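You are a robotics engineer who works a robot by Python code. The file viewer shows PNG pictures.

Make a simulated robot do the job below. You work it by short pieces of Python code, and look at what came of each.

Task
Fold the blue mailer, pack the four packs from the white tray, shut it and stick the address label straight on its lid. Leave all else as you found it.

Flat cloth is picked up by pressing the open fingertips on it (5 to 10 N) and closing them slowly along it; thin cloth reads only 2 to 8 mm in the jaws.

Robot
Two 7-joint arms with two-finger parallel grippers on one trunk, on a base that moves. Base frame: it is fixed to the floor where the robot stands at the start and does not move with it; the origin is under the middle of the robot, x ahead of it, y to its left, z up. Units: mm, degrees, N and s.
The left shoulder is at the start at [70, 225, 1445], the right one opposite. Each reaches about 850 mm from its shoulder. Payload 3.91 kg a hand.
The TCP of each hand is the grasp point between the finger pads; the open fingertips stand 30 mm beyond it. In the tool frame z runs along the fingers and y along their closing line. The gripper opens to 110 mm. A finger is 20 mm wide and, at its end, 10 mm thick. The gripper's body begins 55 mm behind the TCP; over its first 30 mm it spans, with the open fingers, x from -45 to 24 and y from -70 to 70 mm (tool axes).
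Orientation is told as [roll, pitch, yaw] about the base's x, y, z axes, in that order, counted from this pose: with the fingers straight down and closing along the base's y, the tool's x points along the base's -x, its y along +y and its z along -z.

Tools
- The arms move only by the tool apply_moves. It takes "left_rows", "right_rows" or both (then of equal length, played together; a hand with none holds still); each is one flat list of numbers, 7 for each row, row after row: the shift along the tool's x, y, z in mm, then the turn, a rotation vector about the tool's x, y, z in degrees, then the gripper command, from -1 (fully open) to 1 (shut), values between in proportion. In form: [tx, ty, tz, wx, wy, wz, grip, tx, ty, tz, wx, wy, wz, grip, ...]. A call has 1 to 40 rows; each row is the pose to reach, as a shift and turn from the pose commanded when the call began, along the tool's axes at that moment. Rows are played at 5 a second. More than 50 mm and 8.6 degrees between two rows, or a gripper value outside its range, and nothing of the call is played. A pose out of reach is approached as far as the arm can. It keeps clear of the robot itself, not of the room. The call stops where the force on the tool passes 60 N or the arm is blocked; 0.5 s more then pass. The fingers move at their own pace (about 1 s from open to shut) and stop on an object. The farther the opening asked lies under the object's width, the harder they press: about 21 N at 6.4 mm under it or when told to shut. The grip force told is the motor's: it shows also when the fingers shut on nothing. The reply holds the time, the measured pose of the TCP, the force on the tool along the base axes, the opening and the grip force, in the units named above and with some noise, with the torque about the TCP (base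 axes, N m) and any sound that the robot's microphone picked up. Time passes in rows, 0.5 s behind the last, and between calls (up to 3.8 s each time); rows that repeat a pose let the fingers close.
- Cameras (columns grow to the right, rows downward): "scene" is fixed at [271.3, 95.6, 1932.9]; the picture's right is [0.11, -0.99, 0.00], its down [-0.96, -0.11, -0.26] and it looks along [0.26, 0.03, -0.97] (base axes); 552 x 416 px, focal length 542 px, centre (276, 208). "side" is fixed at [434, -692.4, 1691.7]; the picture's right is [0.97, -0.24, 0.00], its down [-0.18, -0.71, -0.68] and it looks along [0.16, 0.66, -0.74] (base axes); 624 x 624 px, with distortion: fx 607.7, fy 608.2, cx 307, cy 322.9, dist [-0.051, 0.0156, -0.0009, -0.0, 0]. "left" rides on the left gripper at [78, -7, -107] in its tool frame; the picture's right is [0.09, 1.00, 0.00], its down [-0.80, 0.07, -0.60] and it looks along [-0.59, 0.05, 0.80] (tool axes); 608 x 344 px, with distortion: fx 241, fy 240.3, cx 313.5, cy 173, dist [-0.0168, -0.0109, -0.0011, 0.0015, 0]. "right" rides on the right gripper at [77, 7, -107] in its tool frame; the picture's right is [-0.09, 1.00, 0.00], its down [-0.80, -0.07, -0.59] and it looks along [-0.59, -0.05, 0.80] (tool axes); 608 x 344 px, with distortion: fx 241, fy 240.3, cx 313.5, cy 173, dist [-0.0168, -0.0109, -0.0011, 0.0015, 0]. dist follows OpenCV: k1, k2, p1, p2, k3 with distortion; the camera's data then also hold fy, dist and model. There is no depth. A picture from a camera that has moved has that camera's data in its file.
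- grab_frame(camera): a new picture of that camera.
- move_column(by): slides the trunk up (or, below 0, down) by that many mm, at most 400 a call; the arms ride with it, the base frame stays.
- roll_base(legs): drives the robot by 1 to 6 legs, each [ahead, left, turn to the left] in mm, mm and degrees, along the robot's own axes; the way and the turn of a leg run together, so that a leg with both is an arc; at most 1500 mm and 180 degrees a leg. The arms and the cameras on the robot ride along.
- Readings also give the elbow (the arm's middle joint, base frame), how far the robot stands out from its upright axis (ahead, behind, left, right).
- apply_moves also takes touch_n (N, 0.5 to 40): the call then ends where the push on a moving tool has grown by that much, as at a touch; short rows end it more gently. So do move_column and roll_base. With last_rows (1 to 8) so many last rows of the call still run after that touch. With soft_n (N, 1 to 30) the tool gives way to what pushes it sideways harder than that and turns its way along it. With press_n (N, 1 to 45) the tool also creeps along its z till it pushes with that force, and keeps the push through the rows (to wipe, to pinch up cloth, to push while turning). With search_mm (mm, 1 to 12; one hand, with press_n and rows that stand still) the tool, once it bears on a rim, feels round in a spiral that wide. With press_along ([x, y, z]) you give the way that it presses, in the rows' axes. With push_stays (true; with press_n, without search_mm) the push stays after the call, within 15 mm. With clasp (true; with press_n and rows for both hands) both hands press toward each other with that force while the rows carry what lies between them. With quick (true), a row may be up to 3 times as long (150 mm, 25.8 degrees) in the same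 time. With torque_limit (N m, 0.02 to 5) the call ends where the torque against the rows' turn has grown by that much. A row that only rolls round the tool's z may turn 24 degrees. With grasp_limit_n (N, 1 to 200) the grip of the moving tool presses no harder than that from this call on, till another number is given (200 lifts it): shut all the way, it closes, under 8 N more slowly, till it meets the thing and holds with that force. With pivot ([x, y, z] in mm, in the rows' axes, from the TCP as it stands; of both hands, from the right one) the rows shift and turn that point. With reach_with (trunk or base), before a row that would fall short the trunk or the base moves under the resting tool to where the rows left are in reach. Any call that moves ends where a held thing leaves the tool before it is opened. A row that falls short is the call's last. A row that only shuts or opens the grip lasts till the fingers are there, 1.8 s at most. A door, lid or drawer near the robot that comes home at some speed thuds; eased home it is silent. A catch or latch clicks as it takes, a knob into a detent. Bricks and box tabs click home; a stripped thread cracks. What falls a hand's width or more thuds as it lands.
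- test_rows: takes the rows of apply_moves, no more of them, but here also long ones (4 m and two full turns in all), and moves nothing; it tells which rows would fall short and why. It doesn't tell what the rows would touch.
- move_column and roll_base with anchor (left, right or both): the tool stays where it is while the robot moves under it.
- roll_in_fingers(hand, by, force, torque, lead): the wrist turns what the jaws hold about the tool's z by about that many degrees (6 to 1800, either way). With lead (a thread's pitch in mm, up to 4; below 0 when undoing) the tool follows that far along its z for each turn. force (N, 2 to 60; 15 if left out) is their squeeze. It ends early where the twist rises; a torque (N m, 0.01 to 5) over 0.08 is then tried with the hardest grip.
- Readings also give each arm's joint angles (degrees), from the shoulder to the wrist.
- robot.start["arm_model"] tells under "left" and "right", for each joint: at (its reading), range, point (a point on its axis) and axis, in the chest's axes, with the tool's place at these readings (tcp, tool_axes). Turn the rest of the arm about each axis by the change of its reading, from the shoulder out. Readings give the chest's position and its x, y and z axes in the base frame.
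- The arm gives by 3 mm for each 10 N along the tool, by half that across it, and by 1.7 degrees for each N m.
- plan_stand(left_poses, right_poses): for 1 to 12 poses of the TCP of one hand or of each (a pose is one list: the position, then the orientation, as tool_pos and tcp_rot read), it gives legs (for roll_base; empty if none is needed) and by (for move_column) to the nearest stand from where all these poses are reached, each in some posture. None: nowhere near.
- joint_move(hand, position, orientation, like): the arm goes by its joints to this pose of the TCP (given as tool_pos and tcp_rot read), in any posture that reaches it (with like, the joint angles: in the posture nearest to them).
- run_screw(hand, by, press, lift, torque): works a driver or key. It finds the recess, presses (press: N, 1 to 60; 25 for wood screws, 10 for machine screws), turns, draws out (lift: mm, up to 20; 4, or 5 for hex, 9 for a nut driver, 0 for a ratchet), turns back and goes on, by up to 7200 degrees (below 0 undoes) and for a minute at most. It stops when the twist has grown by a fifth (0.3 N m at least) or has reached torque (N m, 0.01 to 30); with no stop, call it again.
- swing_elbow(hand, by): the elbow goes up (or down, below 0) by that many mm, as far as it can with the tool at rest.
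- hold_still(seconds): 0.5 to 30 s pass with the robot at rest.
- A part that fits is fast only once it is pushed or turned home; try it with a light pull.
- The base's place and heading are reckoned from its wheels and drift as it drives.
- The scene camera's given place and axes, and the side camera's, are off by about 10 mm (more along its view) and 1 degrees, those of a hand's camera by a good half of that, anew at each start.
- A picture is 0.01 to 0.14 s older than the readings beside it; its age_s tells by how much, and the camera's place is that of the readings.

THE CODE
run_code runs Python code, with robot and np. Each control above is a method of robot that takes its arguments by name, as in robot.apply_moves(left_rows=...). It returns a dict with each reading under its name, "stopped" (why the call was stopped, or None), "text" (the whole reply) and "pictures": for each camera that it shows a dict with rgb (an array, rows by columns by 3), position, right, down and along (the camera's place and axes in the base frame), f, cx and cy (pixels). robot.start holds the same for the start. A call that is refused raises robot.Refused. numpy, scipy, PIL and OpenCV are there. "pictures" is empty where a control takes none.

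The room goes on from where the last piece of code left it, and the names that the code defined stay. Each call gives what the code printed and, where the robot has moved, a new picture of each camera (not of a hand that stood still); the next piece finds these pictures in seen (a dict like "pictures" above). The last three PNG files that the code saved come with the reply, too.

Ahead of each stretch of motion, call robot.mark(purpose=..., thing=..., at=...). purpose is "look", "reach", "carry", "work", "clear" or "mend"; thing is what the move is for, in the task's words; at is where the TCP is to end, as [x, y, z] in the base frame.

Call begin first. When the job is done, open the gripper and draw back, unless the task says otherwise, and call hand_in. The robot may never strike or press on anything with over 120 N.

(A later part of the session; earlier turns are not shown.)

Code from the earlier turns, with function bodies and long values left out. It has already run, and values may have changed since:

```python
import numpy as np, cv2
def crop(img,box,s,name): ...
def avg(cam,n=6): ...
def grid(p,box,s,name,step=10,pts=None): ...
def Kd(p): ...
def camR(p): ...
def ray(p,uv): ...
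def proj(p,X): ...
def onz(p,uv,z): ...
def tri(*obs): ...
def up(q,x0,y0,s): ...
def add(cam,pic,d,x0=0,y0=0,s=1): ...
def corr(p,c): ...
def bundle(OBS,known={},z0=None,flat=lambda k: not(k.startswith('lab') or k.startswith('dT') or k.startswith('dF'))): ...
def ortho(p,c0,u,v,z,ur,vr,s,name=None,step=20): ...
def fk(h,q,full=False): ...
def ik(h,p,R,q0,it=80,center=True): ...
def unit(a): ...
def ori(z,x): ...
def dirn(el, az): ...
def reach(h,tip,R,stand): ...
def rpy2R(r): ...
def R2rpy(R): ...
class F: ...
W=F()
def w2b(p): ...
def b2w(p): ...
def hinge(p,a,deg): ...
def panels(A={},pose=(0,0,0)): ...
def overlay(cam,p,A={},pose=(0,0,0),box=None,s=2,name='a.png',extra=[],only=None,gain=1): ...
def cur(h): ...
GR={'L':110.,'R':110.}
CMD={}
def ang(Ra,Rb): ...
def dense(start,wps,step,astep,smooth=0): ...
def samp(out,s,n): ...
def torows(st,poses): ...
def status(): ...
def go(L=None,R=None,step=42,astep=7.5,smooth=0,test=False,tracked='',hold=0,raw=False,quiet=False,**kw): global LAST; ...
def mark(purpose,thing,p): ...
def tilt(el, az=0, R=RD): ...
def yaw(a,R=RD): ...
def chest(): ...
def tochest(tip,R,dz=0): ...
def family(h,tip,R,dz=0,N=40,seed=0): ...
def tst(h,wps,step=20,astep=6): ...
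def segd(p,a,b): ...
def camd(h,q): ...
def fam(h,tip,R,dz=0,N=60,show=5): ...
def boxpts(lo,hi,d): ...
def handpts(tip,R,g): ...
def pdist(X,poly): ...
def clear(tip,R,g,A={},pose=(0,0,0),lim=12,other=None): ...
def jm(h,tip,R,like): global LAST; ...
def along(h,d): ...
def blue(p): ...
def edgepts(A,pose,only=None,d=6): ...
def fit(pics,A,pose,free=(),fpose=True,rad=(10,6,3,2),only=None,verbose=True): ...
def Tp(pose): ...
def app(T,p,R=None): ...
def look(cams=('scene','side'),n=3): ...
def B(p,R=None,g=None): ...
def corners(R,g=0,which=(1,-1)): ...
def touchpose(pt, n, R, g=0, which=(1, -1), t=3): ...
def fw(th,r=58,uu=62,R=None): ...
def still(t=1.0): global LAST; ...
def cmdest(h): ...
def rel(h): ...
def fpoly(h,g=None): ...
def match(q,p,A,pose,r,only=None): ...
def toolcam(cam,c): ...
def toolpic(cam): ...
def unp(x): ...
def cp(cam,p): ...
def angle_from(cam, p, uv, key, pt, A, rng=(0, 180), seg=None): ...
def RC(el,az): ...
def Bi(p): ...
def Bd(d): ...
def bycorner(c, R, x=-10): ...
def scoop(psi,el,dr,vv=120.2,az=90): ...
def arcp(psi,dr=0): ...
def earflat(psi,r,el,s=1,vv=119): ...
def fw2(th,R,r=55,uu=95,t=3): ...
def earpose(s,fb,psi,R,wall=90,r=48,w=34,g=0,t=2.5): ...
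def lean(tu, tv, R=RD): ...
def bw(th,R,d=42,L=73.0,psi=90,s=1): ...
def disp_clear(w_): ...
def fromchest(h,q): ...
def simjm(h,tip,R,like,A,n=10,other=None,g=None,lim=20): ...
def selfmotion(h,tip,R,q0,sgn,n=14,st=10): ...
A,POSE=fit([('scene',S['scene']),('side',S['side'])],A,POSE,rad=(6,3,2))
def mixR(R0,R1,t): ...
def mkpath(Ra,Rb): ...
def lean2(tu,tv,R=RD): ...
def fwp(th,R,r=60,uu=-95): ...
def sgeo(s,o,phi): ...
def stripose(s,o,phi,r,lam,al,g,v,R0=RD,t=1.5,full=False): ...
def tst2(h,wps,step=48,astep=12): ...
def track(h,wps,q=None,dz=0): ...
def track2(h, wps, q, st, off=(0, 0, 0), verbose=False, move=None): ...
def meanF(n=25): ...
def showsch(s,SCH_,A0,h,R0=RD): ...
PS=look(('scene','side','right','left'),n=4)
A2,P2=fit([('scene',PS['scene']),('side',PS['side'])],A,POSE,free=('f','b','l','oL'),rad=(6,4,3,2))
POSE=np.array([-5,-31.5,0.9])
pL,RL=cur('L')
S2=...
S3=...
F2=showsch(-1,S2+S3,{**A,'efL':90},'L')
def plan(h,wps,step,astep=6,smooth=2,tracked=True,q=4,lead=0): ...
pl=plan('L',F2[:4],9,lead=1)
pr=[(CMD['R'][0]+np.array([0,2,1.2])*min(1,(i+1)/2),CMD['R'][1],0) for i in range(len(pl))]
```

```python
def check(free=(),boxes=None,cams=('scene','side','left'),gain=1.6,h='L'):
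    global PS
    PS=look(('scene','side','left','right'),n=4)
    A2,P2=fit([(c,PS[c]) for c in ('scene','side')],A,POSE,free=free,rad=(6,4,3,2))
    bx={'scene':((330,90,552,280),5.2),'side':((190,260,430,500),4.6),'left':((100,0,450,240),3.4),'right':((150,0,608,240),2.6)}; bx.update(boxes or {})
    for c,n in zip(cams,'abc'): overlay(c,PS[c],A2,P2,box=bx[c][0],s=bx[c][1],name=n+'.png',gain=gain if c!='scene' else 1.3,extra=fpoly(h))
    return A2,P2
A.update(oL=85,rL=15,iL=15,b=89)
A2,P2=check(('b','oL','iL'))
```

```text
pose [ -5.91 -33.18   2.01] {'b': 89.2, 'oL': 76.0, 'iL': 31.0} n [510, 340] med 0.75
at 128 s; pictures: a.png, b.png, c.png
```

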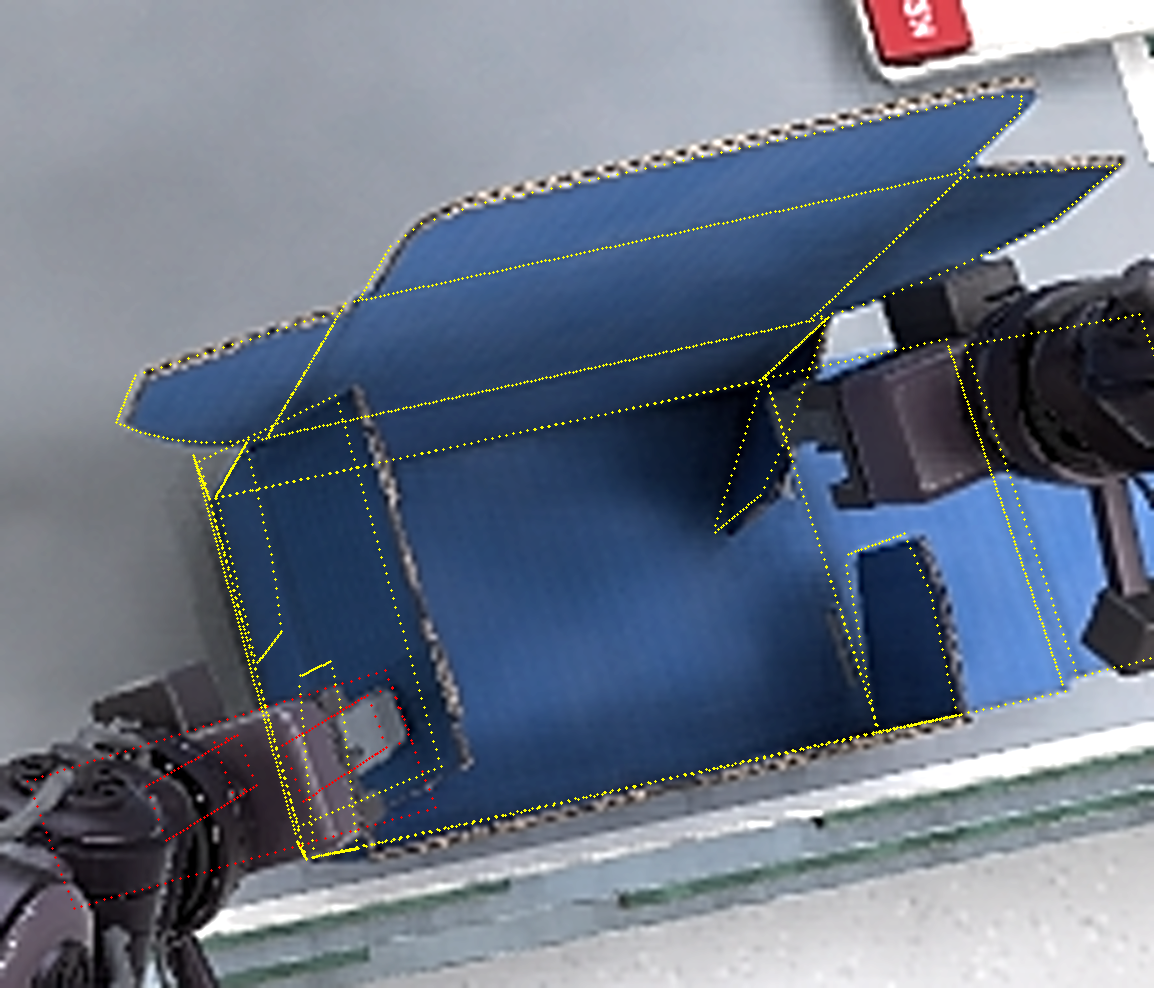

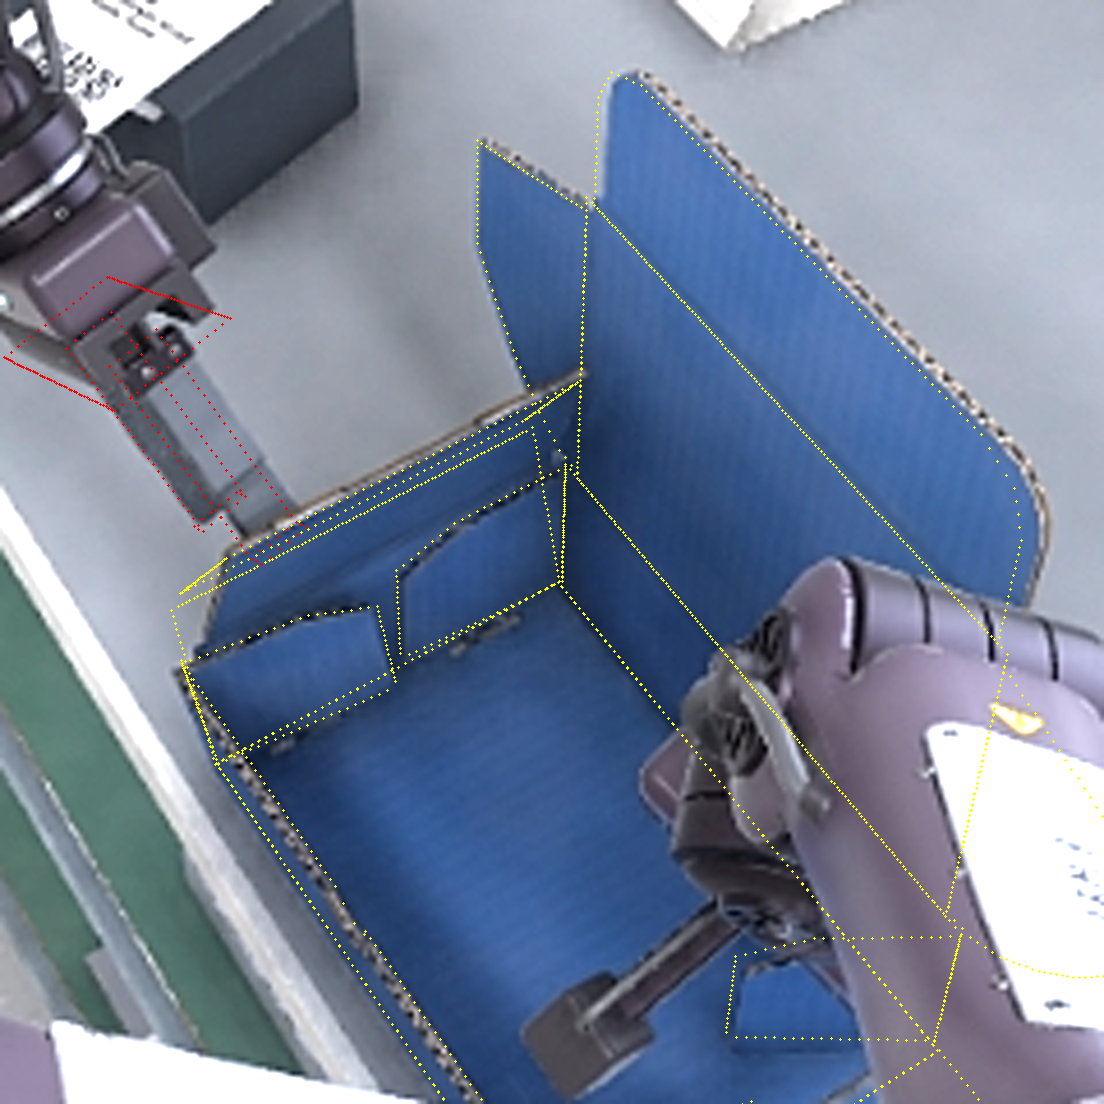

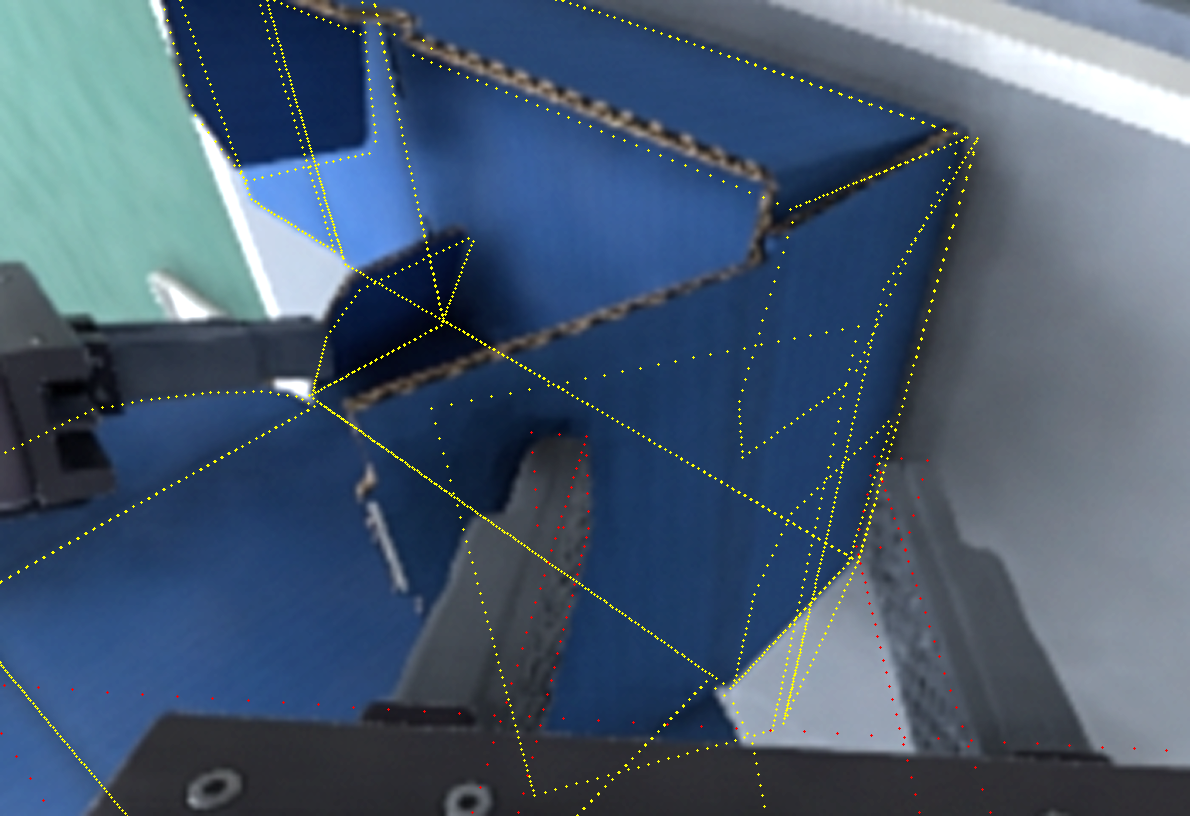

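```python
POSE=np.array(P2)
def onplane(cam,p,uv,axis,val):
    o,d=ray(cp(cam,p),uv); o=Bi(b2w(o)); d=Tp(POSE)[:3,:3].T@(W.R.T@d); return o+d*(val-o[axis])/d[axis]
def px(x,y,box,s): return (x/s-.5+box[0],y/s-.5+box[1])
bx=(100,0)
for n,xy,v in (('hinge',(950,130),-77.5),('top outer',(770,230),-77.5),('crease i',(757,262),-73),('end',(350,405),-70.3),('front wall top',(768,185),-85)):
    print(n,onplane('left',PS['left'],px(*xy,bx,3.4),1,v))
print('hinge on floor',onplane('left',PS['left'],px(950,130,bx,3.4),2,-1.5),'back',onplane('left',PS['left'],px(858,560,bx,3.4),2,-1.5))
print('end tri',Bi(b2w(tri([(cp('left',PS['left']),px(350,405,bx,3.4)),(cp('scene',PS['scene']),px(467,768,(330,90),5.2))])[0])) if True else 0)
pL,RL=cur('L'); print('A finger',Bi(pL-32*RL[:,1]))
```

```text
hinge [-113.12  -77.5     0.35]
top outer [-111.54  -77.5    73.45]
crease i [-112.43  -73.     78.25]
end [-89.15 -70.3  155.97]
front wall top [-109.01  -85.     71.97]
hinge on floor [-112.37  -76.8    -1.5 ] back [-119.63   77.93   -1.5 ]
Traceback (most recent call last):
  File "code105", line 9, in <module>
    print('end tri',Bi(b2w(tri([(cp('left',PS['left']),px(350,405,bx,3.4)),(cp('scene',PS['scene']),px(467,768,(330,90),5.2))])[0])) if True else 0)
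                           ~~~^^^^^^^^^^^^^^^^^^^^^^^^^^^^^^^^^^^^^^^^^^^^^^^^^^^^^^^^^^^^^^^^^^^^^^^^^^^^^^^^^^^^^^^^^^^^^^^^^
  File "code3", line 16, in tri
    A=np.zeros((3,3));b=np.zeros(3);rs=[ray(p,uv) for p,uv in obs]
                                        ~~~^^^^^^
  File "code3", line 8, in ray
    K,d=Kd(p); n=cv2.undistortPointsIter(np.array(uv,float).reshape(1,1,2),K,d,None,None,(cv2.TERM_CRITERIA_COUNT,50,0)).ravel()
        ~~^^^
  File "code3", line 5, in Kd
    K=np.array([[p['f'],0,p['cx']],[0,p.get('fy',p['f']),p['cy']],[0,0,1.]]); d=np.array(p.get('dist',np.zeros(5)),float); return K,d
                 ~^^^^^
TypeError: tuple indices must be integers or slices, not str
at 128 s; pictures: none, as the robot has not moved
```

```python
A.update(oL=90,rL=9,iL=9,b=89,f=83)
for cams in (('scene','side'),('left',),('right',),('scene','side','left','right')):
    A2,P2=fit([(c,PS[c]) for c in cams],A,(-4,-33,3.5),free=(),rad=(8,6,4,3,2))
A2,P2=fit([(c,PS[c]) for c in cams],A,P2,free=('b','f','iL'),rad=(4,3,2))
bx={'scene':((330,90,552,280),5.2),'side':((190,260,430,500),4.6),'left':((100,0,450,240),3.4),'right':((150,0,608,240),2.6)}
for c,n in zip(('scene','right','left'),'abc'): overlay(c,PS[c],A2,P2,box=bx[c][0],s=bx[c][1],name=n+'.png',gain=1.4,extra=fpoly('L'))
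```

```text
pose [ -5.04 -32.72   2.04] {} n [469, 308] med 0.88
pose [ -3.85 -34.42   2.47] {} n [330] med 0.78
pose [ -3.18 -36.39   3.27] {} n [110] med 0.42
pose [ -3.92 -33.99   2.55] {} n [483, 301, 340, 110] med 0.86
pose [ -4.06 -34.32   2.52] {'b': 88.8, 'f': 84.7, 'iL': 10.1} n [484, 300, 343, 110] med 0.64
at 128 s; pictures: a.png, b.png, c.png
```

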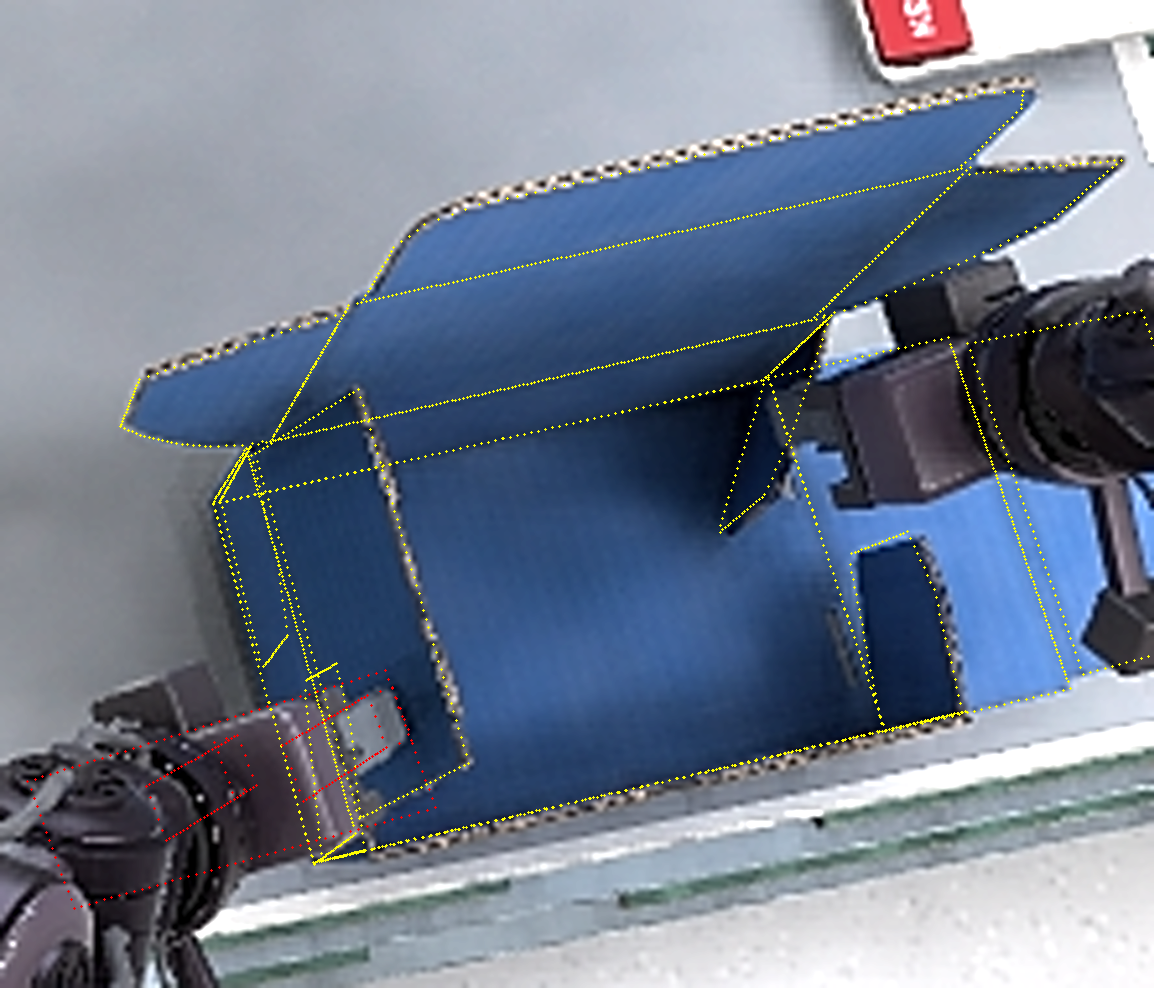

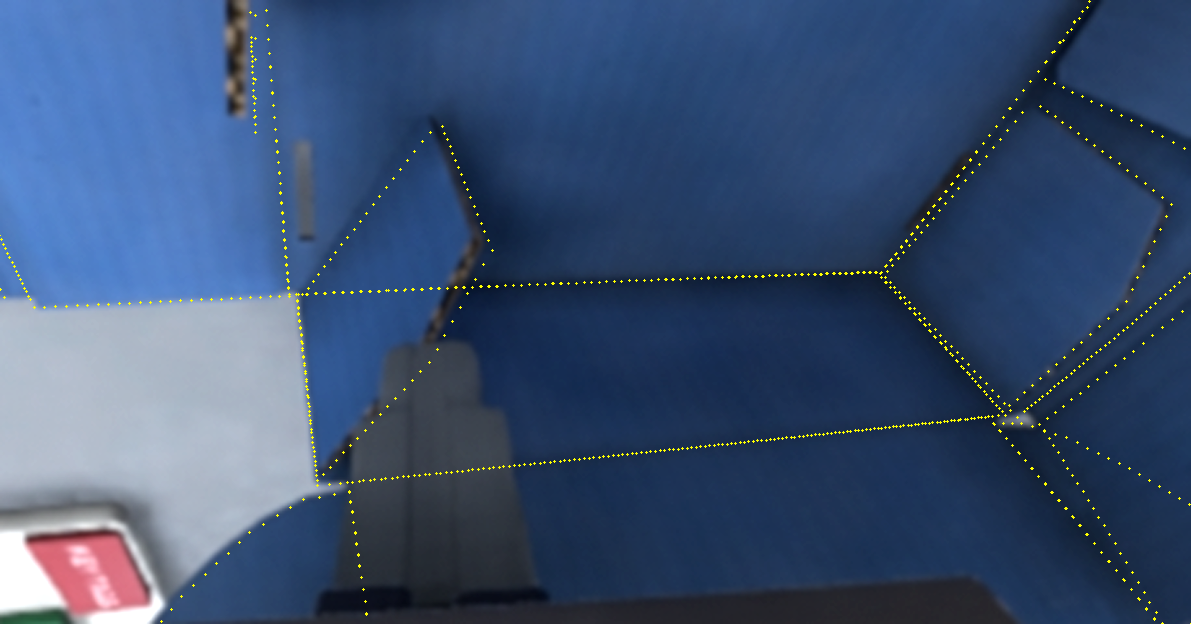

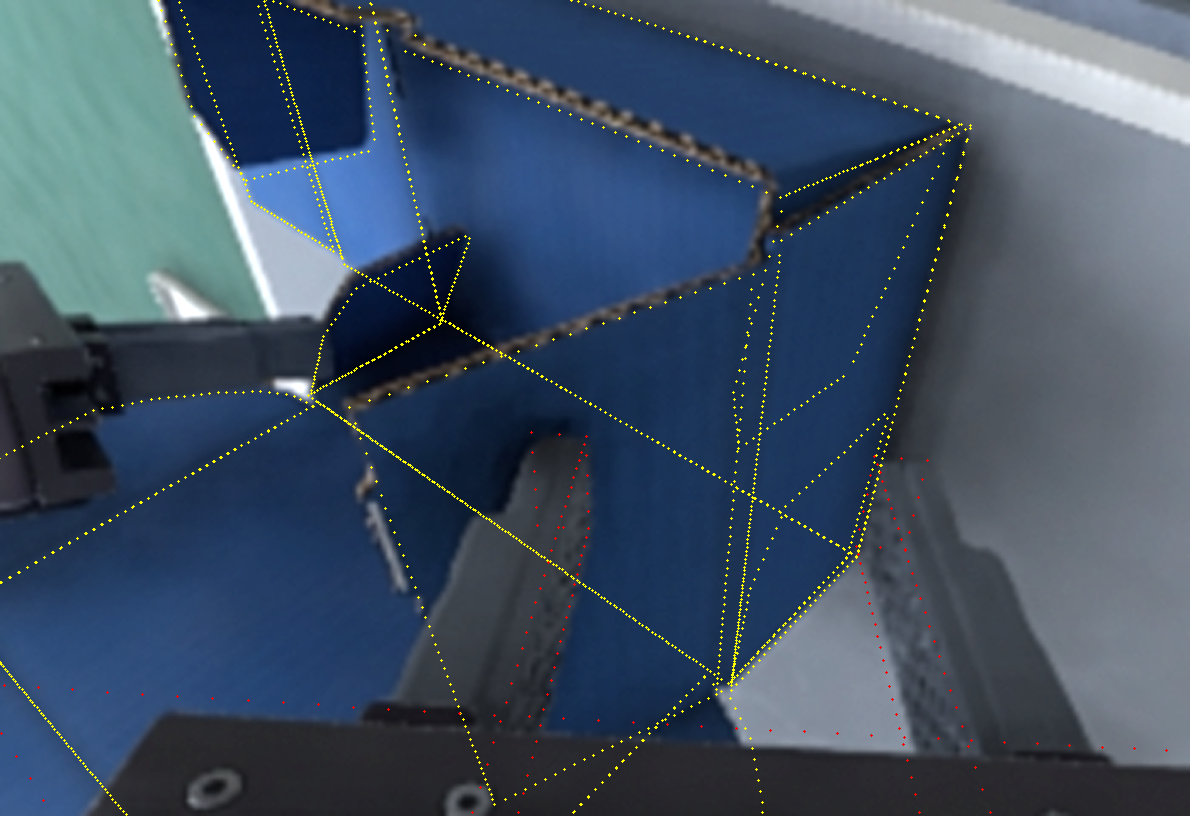

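```python
POSE=np.array([-3.6,-34.3,2.6]); A.update(b=88.8,f=84)
pL,RL=cur('L'); vA=Bi(pL-32*RL[:,1])[1]; print('A finger',Bi(pL-32*RL[:,1]))
S2=[(90,30,46,37,13,54,vA),(90,42,45,37,12,54,vA),(90,54,44,37,11,54,vA),(90,68,44,36,10,54,vA),(90,80,44,32,10,54,vA),(90,92,44,27,10,54,vA)]
F2=showsch(-1,S2,A,'L')
pl=plan('L',F2,7,astep=4); print(len(pl))
mark('work','left inner side wall of the blue mailer',pl[-1][0])
go(L=pl,raw=True,tracked='L',hold=2)
A.update(rL=46,iL=46)
A2,P2=check((),cams=('scene','right','left'))
```

```text
A finger [-109.97  -44.53  130.33]
(90, 30, 46, 37, 13, 54, np.float64(-44.53083855721667)) [-126.  -45.  109.] Bgap 99 hB -1 rc 50 {'hands': 146.0} 163
(90, 42, 45, 37, 12, 54, np.float64(-44.53083855721667)) [-117.  -45.  103.] Bgap 23.1 hB 79 rc 50 {'hands': 138.0} 167
(90, 54, 44, 37, 11, 54, np.float64(-44.53083855721667)) [-109.  -45.   95.] Bgap 7.8 hB 77 rc 39 {'hands': 133.0} 168
(90, 68, 44, 36, 10, 54, np.float64(-44.53083855721667)) [-103.  -45.   87.] Bgap 2.1 hB 69 rc 40 {'fp-efL': 10.7, 'hands': 130.0} 170
(90, 80, 44, 32, 10, 54, np.float64(-44.53083855721667)) [-101.  -45.   80.] Bgap 0.6 hB 64 rc 40 {'fp-efL': 9.2, 'hands': 128.0} 178
(90, 92, 44, 27, 10, 54, np.float64(-44.53083855721667)) [-100.  -45.   73.] Bgap 1.1 hB 59 rc 40 {'fp-efL': 9.5, 'hands': 125.0} 185
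9
L tip [-99.9 -82.5  74.1] z [ 0.45  0.2  -0.87] x [ 0.13 -0.98 -0.16] F [0.2 0.6 2.7] M [ 0.04 -0.07  0.02] open 53.9 gf 1.4 q [  62   48 -118  100  -15  -13  131]
R tip [86.4 14.2 74.1] z [-0.22  0.27 -0.94] x [ 0.17 -0.94 -0.31] F [ 0.4 -0.   4.5] M [ 0.05 -0.02 -0.03] open 0.0 gf 16.8 q [  66   32 -111   85  -32  -21  122]
t 130.8 stopped: None ['left_mean force: [0.79, 0.57, 3.16]', 'right_mean force: [0.36, 0.0, 4.42]', "left joints allow a turn about the tool's z of: [320.0, -50.0]"]
pose [ -0.8  -34.7    3.19] {} n [451, 347] med 0.74
at 131 s; pictures: scene, left, side, a.png, b.png, c.png
```

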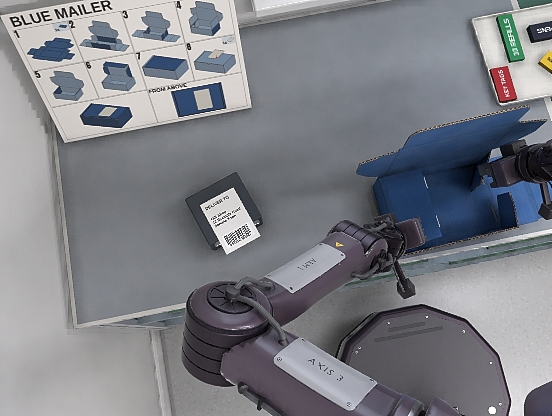

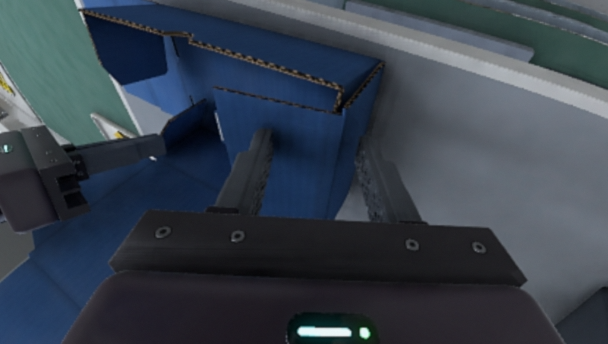

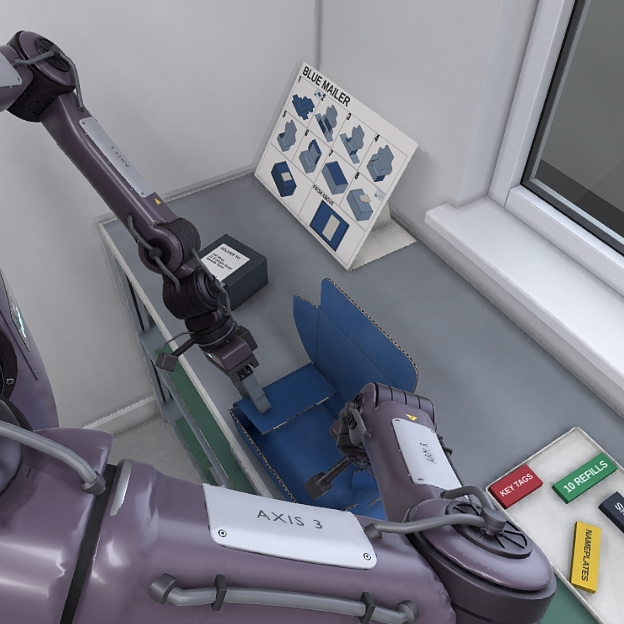

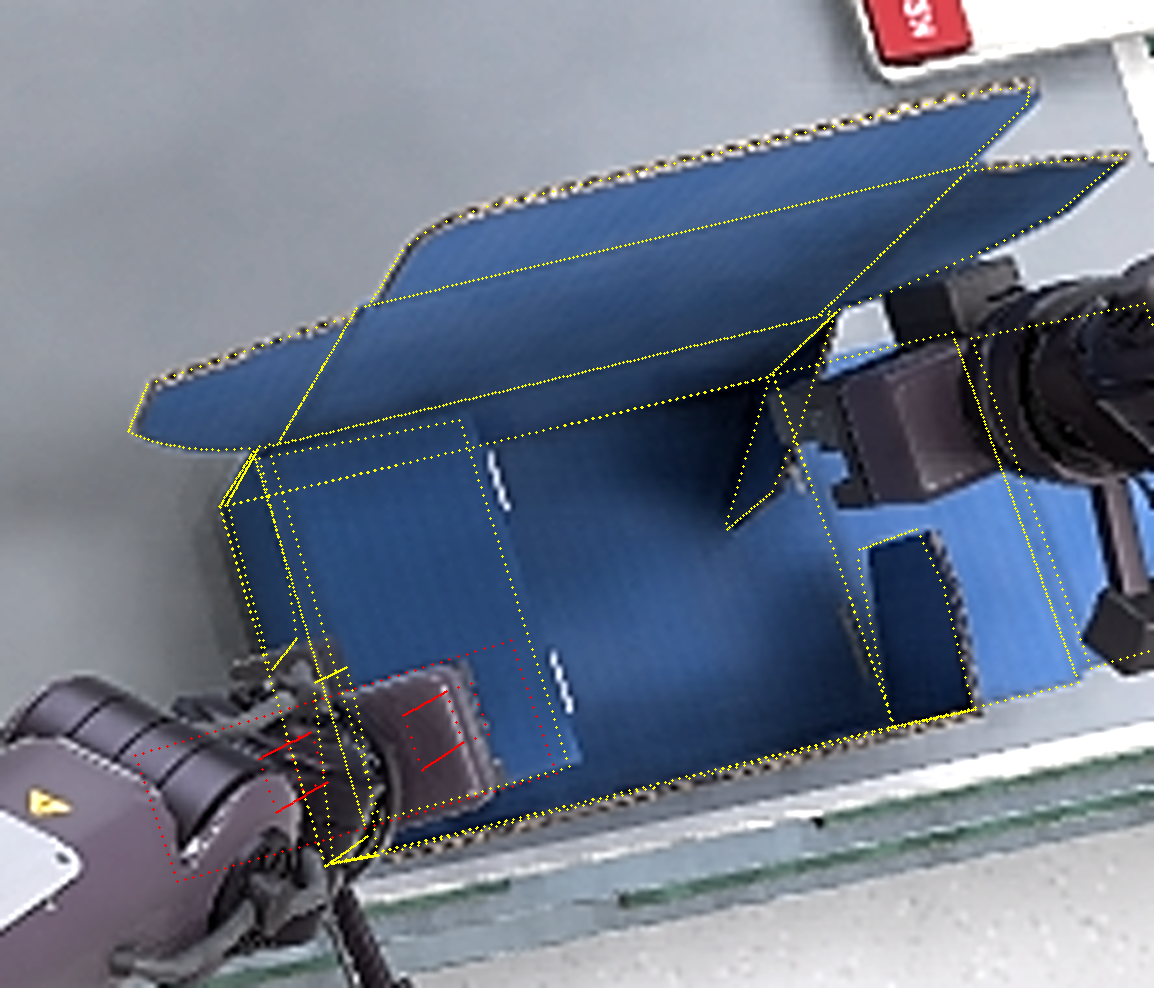

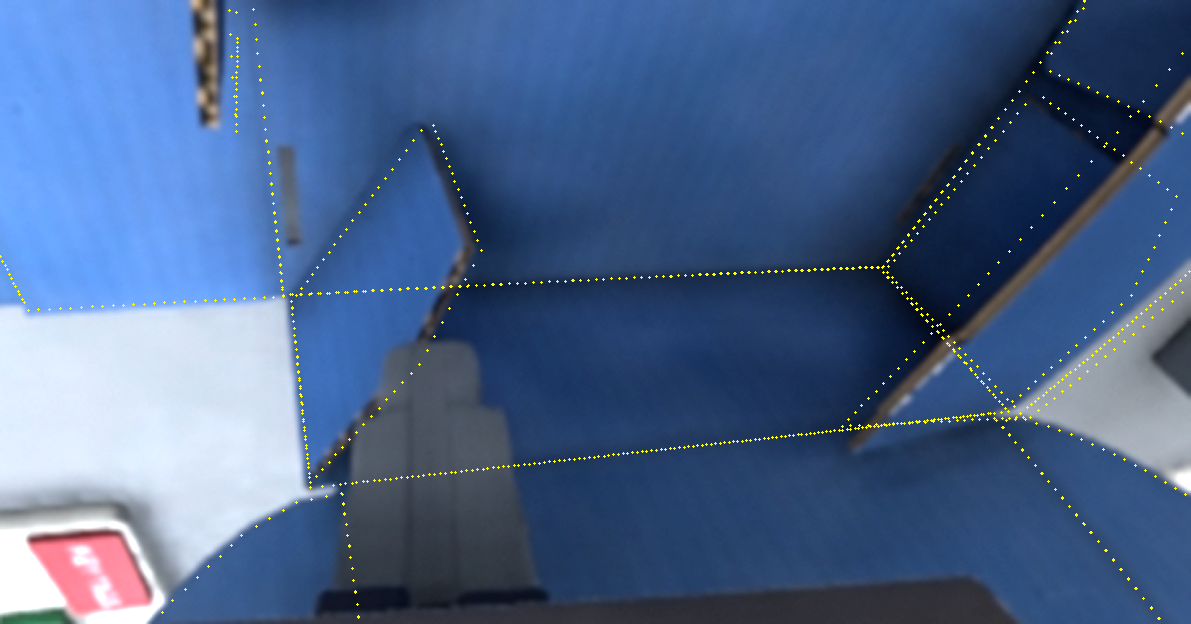

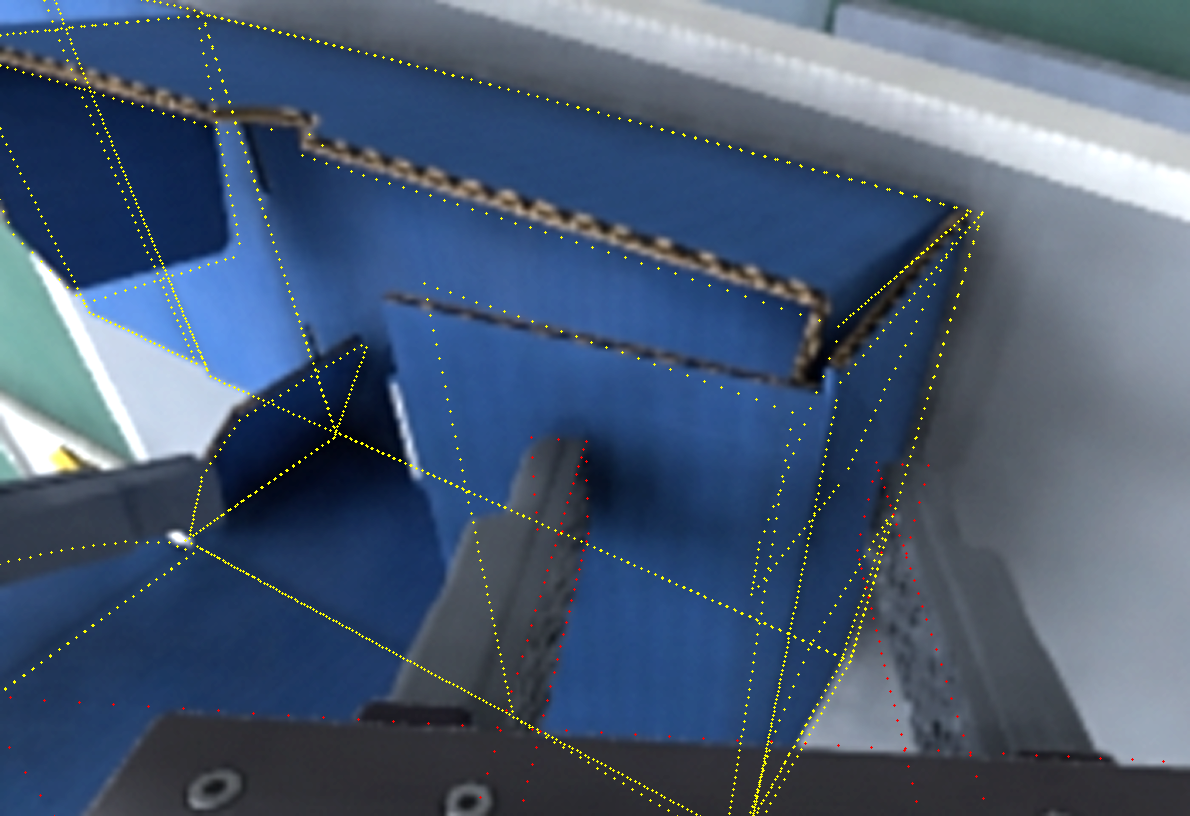

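```python
def sgeo(s,o,phi):
    d=lambda a:np.array([s*np.cos(np.radians(a)),0,np.sin(np.radians(a))]); n=lambda a:np.array([s*np.sin(np.radians(a)),0,-np.cos(np.radians(a))])
    P0=np.array([s*120.5,0,0]); P1=P0+79*d(o); P2=P1+7*d(o+min(phi*0.9,90))
    return P0,P2,d(o),n(o),d(o+phi),n(o+phi)
A.update(rL=78,iL=6)
A2,P2=fit([(c,PS[c]) for c in ('scene','side','left','right')],A,P2,free=('b','f','oL','rL'),rad=(4,3,2))
A3,P3=fit([(c,PS[c]) for c in ('left',)],A2,P2,free=(),rad=(4,3,2))
POSE=np.array(P2)
overlay('left',PS['left'],A2,P2,box=(180,40,440,240),s=4.5,name='a.png',gain=1.6,extra=fpoly('L'))
pL,RL=cur('L'); print('A finger',Bi(pL-32*RL[:,1]),'A inner',Bi(pL-27*RL[:,1]),'B inner',Bi(pL+27*RL[:,1]))
```

```text
pose [  0.73 -35.12   3.36] {'b': 89.1, 'f': 85.1, 'oL': 89.7, 'rL': 79.3} n [449, 340, 322, 175] med 0.57
pose [  1.08 -35.36   3.24] {} n [336] med 0.54
A finger [-74.87 -41.7   88.88] A inner [-79.31 -41.65  86.57] B inner [-127.2   -41.09   61.63]
at 131 s; pictures: a.png
```

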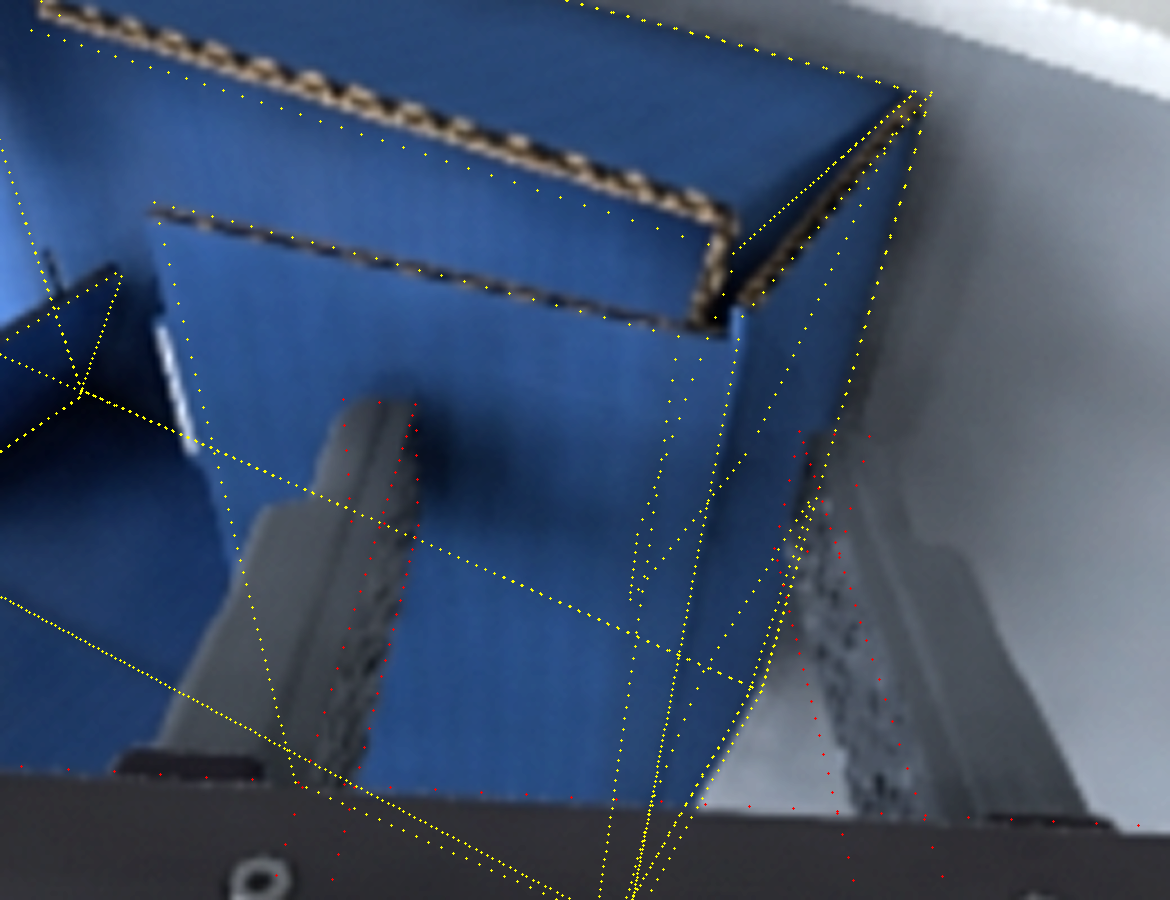

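```python
POSE=np.array([0.9,-35.2,3.3]); A.update(b=89,f=84,oL=90); vA=-41.6
S3=[(90,95,38,26,10,49,vA),(90,108,38,20,10,45,vA),(90,122,38,14,10,41,vA),(90,136,41,9,10,36,vA),(90,150,46,5,10,31,vA),(90,163,51,2,10,24,vA),(90,172,54,1,10,17,vA),(90,180,55,0,10,9,vA)]
F3=showsch(-1,S3,A,'L')
pl=plan('L',F3,5,astep=3,lead=1); print(len(pl),[round(p[2]) for p in pl])
print(tst2('L',F3))
```

```text
(90, 95, 38, 26, 10, 49, -41.6) [-102.  -42.   69.] Bgap 1.0 hB 57 rc 35 {'fp-efL': 9.8, 'hands': 121.0} 188
(90, 108, 38, 20, 10, 45, -41.6) [-101.  -42.   64.] Bgap -0.1 hB 54 rc 35 {'fp-efL': 8.7, 'hands': 109.0} 197
(90, 122, 38, 14, 10, 41, -41.6) [-103.  -42.   58.] Bgap 0.1 hB 51 rc 36 {'fp-efL': 8.9, 'hands': 99.0} 203
(90, 136, 41, 9, 10, 36, -41.6) [-103.  -42.   50.] Bgap -1.5 hB 46 rc 40 {'fp-efL': 7.2, 'hands': 91.0} 209
(90, 150, 46, 5, 10, 31, -41.6) [-105.  -42.   41.] Bgap -1.6 hB 38 rc 45 {'fp-efL': 6.9, 'hands': 88.0} 211
(90, 163, 51, 2, 10, 24, -41.6) [-109.  -42.   32.] Bgap -1.0 hB 29 rc 51 {'fp-efL': 7.4, 'fm-efL': 12.0, 'hands': 88.0} 210
(90, 172, 54, 1, 10, 17, -41.6) [-113.  -42.   26.] Bgap -0.7 hB 24 rc 55 {'fp-efL': 7.7, 'fm-efL': 5.6, 'hands': 90.0} 207
(90, 180, 55, 0, 10, 9, -41.6) [-116.  -42.   24.] Bgap -1.0 hB 79 rc 53 {'fp-efL': 6.7, 'fm-efL': 0.0, 'hands': 91.0} 205
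13 [47, 47, 47, 41, 41, 35, 35, 30, 30, 23, 18, 9, 9]
every row is in reach
at 131 s; pictures: scene, side
```

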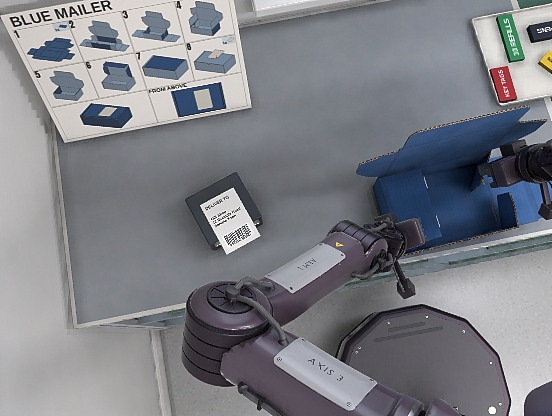

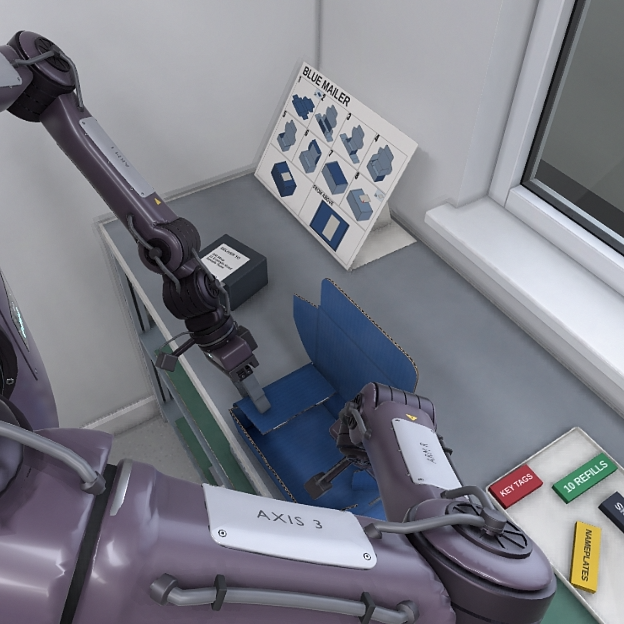

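```python
pl=[(p[0]+Bd([-0.7,0,0]),p[1],p[2]) for p in pl]
mark('work','left inner side wall of the blue mailer',pl[-1][0])
go(L=pl,raw=True,tracked='L',hold=3,touch_n=25)
A.update(rL=90,iL=90,efL=90,ebL=90)
A2,P2=check((),cams=('scene','right','left'),boxes={'right':((300,0,608,240),3.8),'left':((180,0,440,240),4.2)})
```

```text
L tip [-107.1  -81.2   30.6] z [ 0.    0.18 -0.98] x [ 0.07 -0.98 -0.18] F [ 3.  -0.5 17.5] M [ 0.01 -0.27  0.06] open 13.0 gf 11.8 q [  62   28 -116   88  -42  -33  148]
R tip [88.  13.5 73.8] z [-0.23  0.27 -0.94] x [ 0.17 -0.93 -0.31] F [0.8 0.1 3.7] M [ 0.04 -0.   -0.02] open 0.0 gf 16.6 q [  65   32 -111   85  -32  -20  122]
t 134.1 stopped: None ['left_mean force: [-0.17, -3.46, 17.4]', 'right_mean force: [0.33, -0.44, 3.6]', "left joints allow a turn about the tool's z of: [340.0, -180.0]"]
pose [  1.76 -32.31   4.18] {} n [344, 315] med 1.1
at 134 s; pictures: scene, left, side, a.png, b.png, c.png
```

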